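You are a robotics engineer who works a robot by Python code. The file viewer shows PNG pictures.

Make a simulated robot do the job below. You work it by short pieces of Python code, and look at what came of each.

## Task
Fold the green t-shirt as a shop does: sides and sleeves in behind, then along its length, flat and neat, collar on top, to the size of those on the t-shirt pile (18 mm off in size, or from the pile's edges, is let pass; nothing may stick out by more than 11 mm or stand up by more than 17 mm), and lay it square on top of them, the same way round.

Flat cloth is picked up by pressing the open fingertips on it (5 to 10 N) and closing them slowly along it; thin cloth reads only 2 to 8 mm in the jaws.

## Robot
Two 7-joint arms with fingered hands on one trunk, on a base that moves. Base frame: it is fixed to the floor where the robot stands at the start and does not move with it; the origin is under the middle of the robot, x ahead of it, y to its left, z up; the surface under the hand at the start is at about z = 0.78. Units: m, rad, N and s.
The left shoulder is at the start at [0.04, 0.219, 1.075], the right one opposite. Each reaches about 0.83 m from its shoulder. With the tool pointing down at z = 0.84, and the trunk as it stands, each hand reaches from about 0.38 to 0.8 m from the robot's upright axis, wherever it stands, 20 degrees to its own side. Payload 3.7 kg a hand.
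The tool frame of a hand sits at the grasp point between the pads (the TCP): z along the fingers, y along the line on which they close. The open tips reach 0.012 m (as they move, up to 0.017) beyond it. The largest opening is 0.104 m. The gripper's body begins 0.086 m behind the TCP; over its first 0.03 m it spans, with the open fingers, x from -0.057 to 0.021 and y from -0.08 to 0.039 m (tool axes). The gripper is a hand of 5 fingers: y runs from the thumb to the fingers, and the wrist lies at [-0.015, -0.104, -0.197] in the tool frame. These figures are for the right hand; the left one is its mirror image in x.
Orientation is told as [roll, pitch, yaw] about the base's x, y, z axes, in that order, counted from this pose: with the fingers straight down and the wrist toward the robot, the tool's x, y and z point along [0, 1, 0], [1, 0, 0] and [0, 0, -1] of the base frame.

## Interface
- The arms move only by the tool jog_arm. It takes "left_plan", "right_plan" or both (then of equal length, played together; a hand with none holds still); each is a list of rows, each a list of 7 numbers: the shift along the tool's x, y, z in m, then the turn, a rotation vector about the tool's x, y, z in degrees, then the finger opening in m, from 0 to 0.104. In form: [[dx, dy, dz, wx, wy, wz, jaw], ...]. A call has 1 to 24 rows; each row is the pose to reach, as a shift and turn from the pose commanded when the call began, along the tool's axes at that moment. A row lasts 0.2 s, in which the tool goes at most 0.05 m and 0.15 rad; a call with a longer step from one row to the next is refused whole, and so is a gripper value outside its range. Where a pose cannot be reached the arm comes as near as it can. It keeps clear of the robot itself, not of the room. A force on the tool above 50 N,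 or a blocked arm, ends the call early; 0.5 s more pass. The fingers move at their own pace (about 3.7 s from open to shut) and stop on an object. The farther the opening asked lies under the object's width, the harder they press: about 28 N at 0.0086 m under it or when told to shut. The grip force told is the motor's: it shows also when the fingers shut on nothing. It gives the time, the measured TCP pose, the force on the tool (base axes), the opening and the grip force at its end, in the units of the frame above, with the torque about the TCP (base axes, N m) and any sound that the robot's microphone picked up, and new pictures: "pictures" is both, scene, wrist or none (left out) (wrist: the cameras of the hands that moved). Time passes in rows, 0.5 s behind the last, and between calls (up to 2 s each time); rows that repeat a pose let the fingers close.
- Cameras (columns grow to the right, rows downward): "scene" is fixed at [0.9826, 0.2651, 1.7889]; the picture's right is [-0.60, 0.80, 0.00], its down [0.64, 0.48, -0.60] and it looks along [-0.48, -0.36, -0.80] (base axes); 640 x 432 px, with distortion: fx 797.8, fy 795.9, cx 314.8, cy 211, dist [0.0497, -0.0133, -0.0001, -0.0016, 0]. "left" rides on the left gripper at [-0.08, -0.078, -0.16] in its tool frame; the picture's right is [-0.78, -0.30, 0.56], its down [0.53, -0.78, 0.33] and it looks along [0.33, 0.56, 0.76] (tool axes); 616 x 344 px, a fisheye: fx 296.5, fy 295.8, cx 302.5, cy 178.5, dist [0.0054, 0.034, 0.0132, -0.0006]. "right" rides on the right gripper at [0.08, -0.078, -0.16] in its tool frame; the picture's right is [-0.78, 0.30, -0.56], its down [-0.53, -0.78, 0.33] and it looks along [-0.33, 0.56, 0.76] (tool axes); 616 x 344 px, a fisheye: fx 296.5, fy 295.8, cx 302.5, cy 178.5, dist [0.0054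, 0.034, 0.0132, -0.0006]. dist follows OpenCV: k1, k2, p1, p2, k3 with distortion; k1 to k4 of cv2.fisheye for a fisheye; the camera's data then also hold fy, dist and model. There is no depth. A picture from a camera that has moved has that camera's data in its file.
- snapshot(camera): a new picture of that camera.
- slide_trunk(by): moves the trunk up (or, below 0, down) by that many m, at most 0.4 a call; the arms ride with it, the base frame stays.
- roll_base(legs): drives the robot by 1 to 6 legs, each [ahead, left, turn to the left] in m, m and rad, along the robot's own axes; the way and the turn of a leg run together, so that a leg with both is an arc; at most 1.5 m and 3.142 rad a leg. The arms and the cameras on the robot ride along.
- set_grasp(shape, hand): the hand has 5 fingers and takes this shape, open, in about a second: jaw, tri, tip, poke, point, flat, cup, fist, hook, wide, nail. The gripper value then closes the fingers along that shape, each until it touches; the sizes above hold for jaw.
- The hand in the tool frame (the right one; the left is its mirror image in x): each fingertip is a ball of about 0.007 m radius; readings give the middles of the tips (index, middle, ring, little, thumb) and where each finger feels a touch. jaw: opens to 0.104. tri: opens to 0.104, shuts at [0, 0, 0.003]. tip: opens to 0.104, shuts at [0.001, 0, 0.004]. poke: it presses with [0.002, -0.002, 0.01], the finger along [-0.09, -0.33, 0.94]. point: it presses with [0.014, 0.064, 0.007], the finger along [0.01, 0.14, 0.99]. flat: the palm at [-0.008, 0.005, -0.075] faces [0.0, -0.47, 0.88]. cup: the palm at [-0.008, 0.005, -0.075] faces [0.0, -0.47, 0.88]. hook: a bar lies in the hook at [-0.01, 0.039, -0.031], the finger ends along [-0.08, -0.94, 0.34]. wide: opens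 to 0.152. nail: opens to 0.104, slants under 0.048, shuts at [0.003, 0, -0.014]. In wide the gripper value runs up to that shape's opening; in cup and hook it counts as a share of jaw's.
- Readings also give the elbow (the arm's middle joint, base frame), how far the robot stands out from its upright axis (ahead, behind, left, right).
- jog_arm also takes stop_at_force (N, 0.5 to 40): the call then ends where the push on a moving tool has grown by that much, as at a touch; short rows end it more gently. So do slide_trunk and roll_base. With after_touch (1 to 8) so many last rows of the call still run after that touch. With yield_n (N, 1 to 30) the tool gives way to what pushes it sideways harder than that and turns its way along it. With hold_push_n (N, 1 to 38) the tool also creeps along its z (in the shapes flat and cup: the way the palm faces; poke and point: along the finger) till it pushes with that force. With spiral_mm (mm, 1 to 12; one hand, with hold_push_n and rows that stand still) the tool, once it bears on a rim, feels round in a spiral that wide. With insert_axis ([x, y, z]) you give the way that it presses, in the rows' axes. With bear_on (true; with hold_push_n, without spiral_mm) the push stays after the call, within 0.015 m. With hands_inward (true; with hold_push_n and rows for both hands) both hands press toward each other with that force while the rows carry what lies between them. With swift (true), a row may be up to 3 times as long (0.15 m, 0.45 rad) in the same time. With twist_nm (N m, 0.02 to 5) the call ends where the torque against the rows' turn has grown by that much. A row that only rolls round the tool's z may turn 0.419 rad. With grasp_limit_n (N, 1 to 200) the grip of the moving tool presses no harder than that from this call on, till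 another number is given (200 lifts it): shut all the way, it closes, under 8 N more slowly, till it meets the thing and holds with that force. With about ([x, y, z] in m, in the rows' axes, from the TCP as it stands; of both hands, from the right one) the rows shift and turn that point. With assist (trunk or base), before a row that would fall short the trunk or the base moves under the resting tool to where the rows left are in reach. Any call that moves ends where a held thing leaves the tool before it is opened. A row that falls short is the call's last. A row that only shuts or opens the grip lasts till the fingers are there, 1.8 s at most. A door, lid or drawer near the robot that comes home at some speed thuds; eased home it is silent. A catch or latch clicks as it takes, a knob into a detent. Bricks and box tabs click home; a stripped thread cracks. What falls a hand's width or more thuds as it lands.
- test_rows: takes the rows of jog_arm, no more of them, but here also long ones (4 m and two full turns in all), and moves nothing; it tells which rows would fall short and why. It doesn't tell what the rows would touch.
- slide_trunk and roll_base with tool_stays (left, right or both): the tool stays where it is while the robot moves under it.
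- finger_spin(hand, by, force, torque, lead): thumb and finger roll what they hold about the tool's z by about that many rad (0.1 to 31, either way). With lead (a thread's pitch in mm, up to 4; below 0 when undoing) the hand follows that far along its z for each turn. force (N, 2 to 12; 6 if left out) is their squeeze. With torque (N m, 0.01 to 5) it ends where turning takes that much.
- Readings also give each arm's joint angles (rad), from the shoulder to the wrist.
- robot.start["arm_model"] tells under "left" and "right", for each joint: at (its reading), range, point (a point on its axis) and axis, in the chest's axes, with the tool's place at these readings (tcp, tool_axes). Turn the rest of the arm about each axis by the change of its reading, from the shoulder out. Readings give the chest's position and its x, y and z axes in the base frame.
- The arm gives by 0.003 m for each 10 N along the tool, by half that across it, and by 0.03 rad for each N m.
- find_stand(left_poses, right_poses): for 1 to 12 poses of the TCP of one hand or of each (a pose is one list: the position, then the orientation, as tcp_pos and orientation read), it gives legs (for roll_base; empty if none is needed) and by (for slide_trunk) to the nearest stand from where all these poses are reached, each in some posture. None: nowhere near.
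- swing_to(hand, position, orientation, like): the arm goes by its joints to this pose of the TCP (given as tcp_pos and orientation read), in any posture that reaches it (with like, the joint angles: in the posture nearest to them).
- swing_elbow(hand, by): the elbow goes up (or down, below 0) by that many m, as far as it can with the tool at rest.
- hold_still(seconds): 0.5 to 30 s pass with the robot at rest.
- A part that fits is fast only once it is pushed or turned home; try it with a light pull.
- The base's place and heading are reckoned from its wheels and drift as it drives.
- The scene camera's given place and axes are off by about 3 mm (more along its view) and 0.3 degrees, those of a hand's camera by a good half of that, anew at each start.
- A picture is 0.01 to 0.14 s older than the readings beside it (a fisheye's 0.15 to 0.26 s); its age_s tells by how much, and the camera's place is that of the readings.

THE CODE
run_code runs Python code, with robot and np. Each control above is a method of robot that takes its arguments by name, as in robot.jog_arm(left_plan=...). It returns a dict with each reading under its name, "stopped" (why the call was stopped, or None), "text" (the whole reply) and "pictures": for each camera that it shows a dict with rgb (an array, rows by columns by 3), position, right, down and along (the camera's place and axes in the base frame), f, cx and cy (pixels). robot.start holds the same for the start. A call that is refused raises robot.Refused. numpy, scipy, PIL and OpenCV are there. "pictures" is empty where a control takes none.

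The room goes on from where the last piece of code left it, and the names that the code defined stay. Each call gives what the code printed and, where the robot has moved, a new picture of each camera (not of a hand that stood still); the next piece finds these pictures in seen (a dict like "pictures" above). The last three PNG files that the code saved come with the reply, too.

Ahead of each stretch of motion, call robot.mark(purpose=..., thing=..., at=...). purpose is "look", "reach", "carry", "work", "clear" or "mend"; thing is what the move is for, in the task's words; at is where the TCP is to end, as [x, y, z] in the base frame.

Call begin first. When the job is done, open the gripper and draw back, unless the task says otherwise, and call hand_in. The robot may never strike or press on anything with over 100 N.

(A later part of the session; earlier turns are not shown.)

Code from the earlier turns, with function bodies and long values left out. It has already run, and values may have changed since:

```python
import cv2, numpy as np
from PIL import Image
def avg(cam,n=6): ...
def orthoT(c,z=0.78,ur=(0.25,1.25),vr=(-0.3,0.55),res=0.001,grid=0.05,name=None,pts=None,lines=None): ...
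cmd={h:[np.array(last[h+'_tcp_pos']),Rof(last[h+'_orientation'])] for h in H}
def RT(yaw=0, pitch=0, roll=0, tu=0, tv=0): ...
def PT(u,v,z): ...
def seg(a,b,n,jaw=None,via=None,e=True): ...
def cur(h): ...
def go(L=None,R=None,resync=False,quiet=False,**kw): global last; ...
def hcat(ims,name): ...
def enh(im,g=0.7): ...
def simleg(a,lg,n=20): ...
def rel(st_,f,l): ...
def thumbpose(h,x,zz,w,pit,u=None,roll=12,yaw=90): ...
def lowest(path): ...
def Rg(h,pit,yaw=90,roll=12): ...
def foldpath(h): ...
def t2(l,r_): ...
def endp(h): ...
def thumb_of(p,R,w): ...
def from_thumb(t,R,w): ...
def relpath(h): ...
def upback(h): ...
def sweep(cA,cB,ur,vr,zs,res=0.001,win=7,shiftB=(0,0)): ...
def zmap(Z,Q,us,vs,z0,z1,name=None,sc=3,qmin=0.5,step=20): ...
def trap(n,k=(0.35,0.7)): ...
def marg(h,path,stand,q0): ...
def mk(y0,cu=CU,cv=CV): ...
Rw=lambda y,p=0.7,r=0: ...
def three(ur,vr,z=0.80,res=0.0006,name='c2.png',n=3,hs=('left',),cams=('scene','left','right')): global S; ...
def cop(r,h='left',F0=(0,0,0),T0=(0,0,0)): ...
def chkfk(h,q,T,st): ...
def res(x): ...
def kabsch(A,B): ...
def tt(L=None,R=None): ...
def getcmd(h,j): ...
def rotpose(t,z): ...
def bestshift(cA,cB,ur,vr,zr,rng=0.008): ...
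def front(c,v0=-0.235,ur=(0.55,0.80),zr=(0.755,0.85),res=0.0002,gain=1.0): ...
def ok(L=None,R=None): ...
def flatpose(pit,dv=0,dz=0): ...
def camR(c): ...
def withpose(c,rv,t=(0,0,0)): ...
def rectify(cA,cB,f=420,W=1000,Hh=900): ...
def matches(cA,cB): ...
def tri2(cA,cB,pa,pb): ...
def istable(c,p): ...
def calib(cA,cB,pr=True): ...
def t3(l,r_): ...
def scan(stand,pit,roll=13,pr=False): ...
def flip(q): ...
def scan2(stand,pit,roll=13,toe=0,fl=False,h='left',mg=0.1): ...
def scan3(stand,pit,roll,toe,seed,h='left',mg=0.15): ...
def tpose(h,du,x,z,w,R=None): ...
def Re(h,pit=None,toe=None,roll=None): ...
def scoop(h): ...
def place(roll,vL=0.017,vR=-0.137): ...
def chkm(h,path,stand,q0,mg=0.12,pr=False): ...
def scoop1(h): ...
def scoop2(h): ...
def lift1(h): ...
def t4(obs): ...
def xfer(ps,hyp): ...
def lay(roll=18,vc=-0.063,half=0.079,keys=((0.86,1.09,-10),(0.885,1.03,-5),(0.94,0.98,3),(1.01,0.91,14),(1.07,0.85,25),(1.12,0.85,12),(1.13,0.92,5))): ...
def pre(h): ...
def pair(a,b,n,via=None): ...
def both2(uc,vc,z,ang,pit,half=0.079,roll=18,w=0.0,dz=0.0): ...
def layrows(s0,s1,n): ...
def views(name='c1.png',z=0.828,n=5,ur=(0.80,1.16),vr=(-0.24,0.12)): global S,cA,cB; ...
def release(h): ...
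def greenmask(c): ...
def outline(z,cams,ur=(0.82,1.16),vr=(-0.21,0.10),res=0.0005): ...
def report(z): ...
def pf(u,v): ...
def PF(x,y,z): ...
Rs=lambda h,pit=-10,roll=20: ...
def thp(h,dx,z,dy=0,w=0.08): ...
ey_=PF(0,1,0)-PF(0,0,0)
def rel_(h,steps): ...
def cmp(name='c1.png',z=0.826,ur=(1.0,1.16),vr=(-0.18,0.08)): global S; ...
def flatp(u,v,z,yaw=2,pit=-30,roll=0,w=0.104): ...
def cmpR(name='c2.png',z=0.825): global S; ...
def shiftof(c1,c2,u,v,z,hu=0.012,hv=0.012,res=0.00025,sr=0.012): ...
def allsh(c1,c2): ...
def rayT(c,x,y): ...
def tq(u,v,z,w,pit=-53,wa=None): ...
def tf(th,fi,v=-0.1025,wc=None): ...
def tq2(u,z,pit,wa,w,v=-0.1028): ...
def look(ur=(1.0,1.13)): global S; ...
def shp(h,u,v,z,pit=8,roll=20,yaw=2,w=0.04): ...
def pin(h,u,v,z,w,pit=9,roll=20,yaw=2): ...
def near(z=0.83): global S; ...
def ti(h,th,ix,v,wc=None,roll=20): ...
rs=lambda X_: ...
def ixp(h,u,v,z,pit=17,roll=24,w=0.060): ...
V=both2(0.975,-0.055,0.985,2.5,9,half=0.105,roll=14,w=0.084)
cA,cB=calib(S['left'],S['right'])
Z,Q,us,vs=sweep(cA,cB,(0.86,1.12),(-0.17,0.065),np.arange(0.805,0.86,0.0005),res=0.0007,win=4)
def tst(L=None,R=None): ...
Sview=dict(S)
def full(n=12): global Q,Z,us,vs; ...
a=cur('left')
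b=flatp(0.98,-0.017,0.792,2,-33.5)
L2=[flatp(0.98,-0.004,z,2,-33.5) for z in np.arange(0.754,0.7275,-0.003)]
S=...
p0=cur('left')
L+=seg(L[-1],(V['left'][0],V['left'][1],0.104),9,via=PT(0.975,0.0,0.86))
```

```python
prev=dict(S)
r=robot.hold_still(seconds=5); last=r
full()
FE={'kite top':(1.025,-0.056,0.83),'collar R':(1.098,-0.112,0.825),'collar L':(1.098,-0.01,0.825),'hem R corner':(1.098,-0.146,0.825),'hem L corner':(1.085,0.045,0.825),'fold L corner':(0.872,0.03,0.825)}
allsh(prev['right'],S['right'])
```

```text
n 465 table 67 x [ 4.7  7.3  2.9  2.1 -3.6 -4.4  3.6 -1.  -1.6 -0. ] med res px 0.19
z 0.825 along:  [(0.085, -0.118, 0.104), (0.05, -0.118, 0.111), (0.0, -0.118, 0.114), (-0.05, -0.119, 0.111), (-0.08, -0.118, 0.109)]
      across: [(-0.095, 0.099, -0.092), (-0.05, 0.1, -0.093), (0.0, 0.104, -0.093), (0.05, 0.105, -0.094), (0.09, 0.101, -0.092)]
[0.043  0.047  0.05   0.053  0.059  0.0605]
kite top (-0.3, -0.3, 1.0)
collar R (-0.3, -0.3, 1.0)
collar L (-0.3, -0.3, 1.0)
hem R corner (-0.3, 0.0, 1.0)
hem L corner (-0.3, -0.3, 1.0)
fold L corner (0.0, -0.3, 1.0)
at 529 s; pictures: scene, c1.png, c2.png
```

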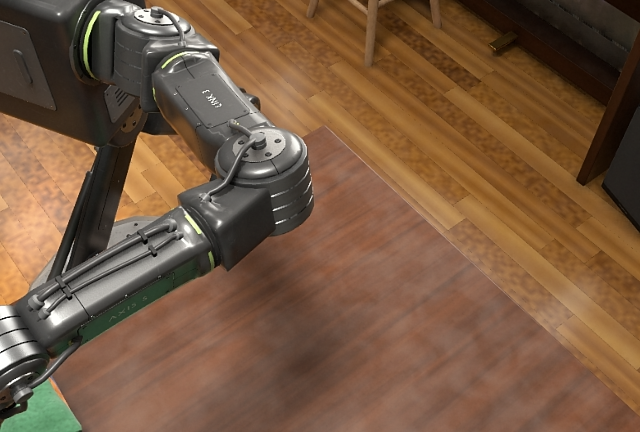

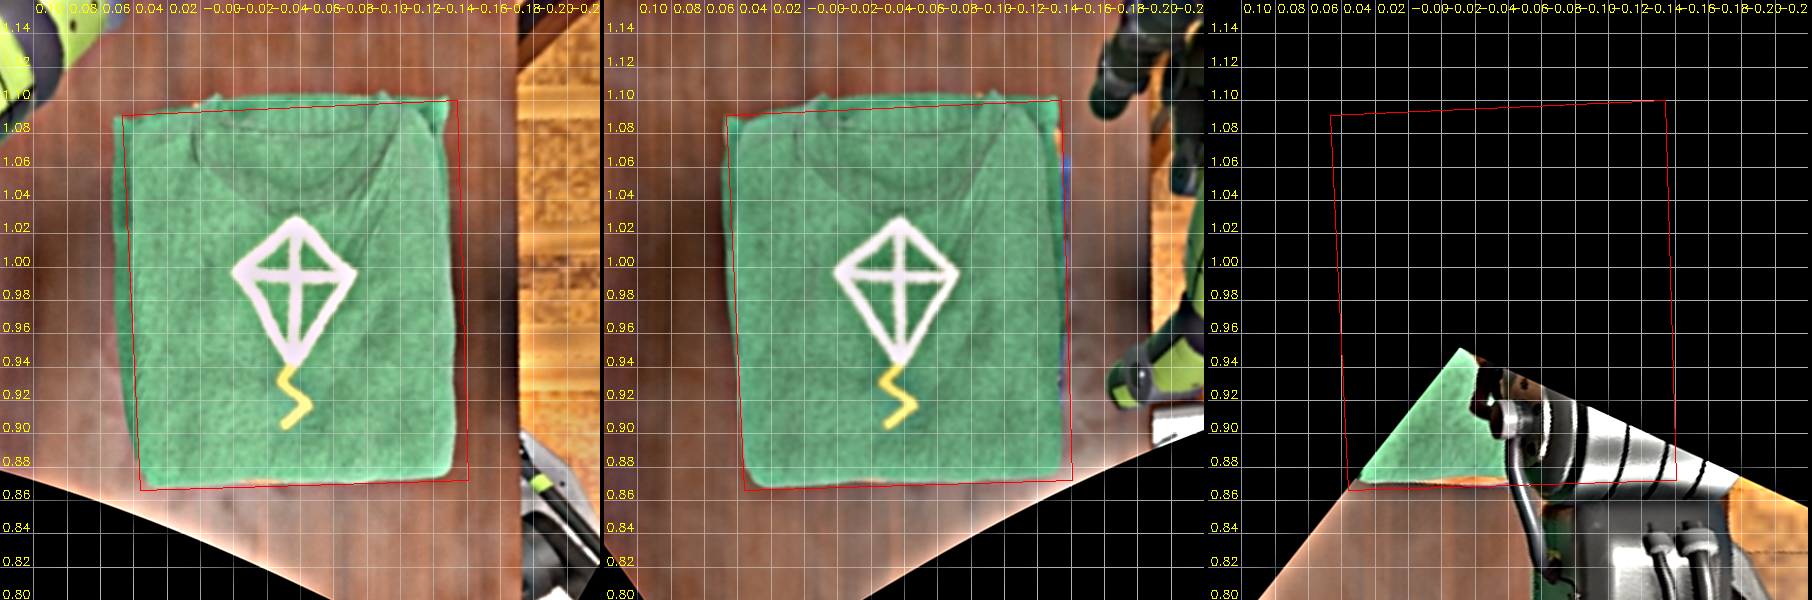

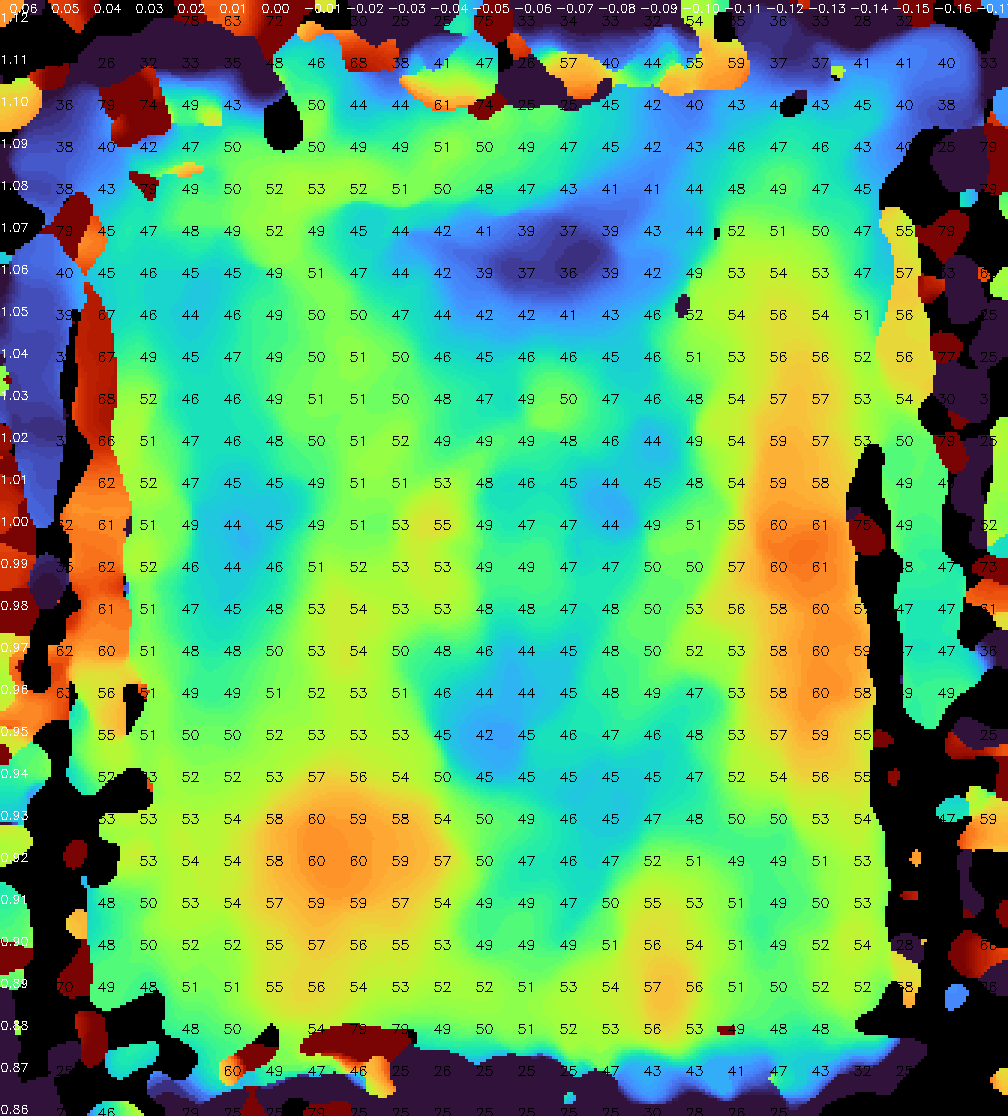

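Request:
hand_in()

```text
Handed in.
```

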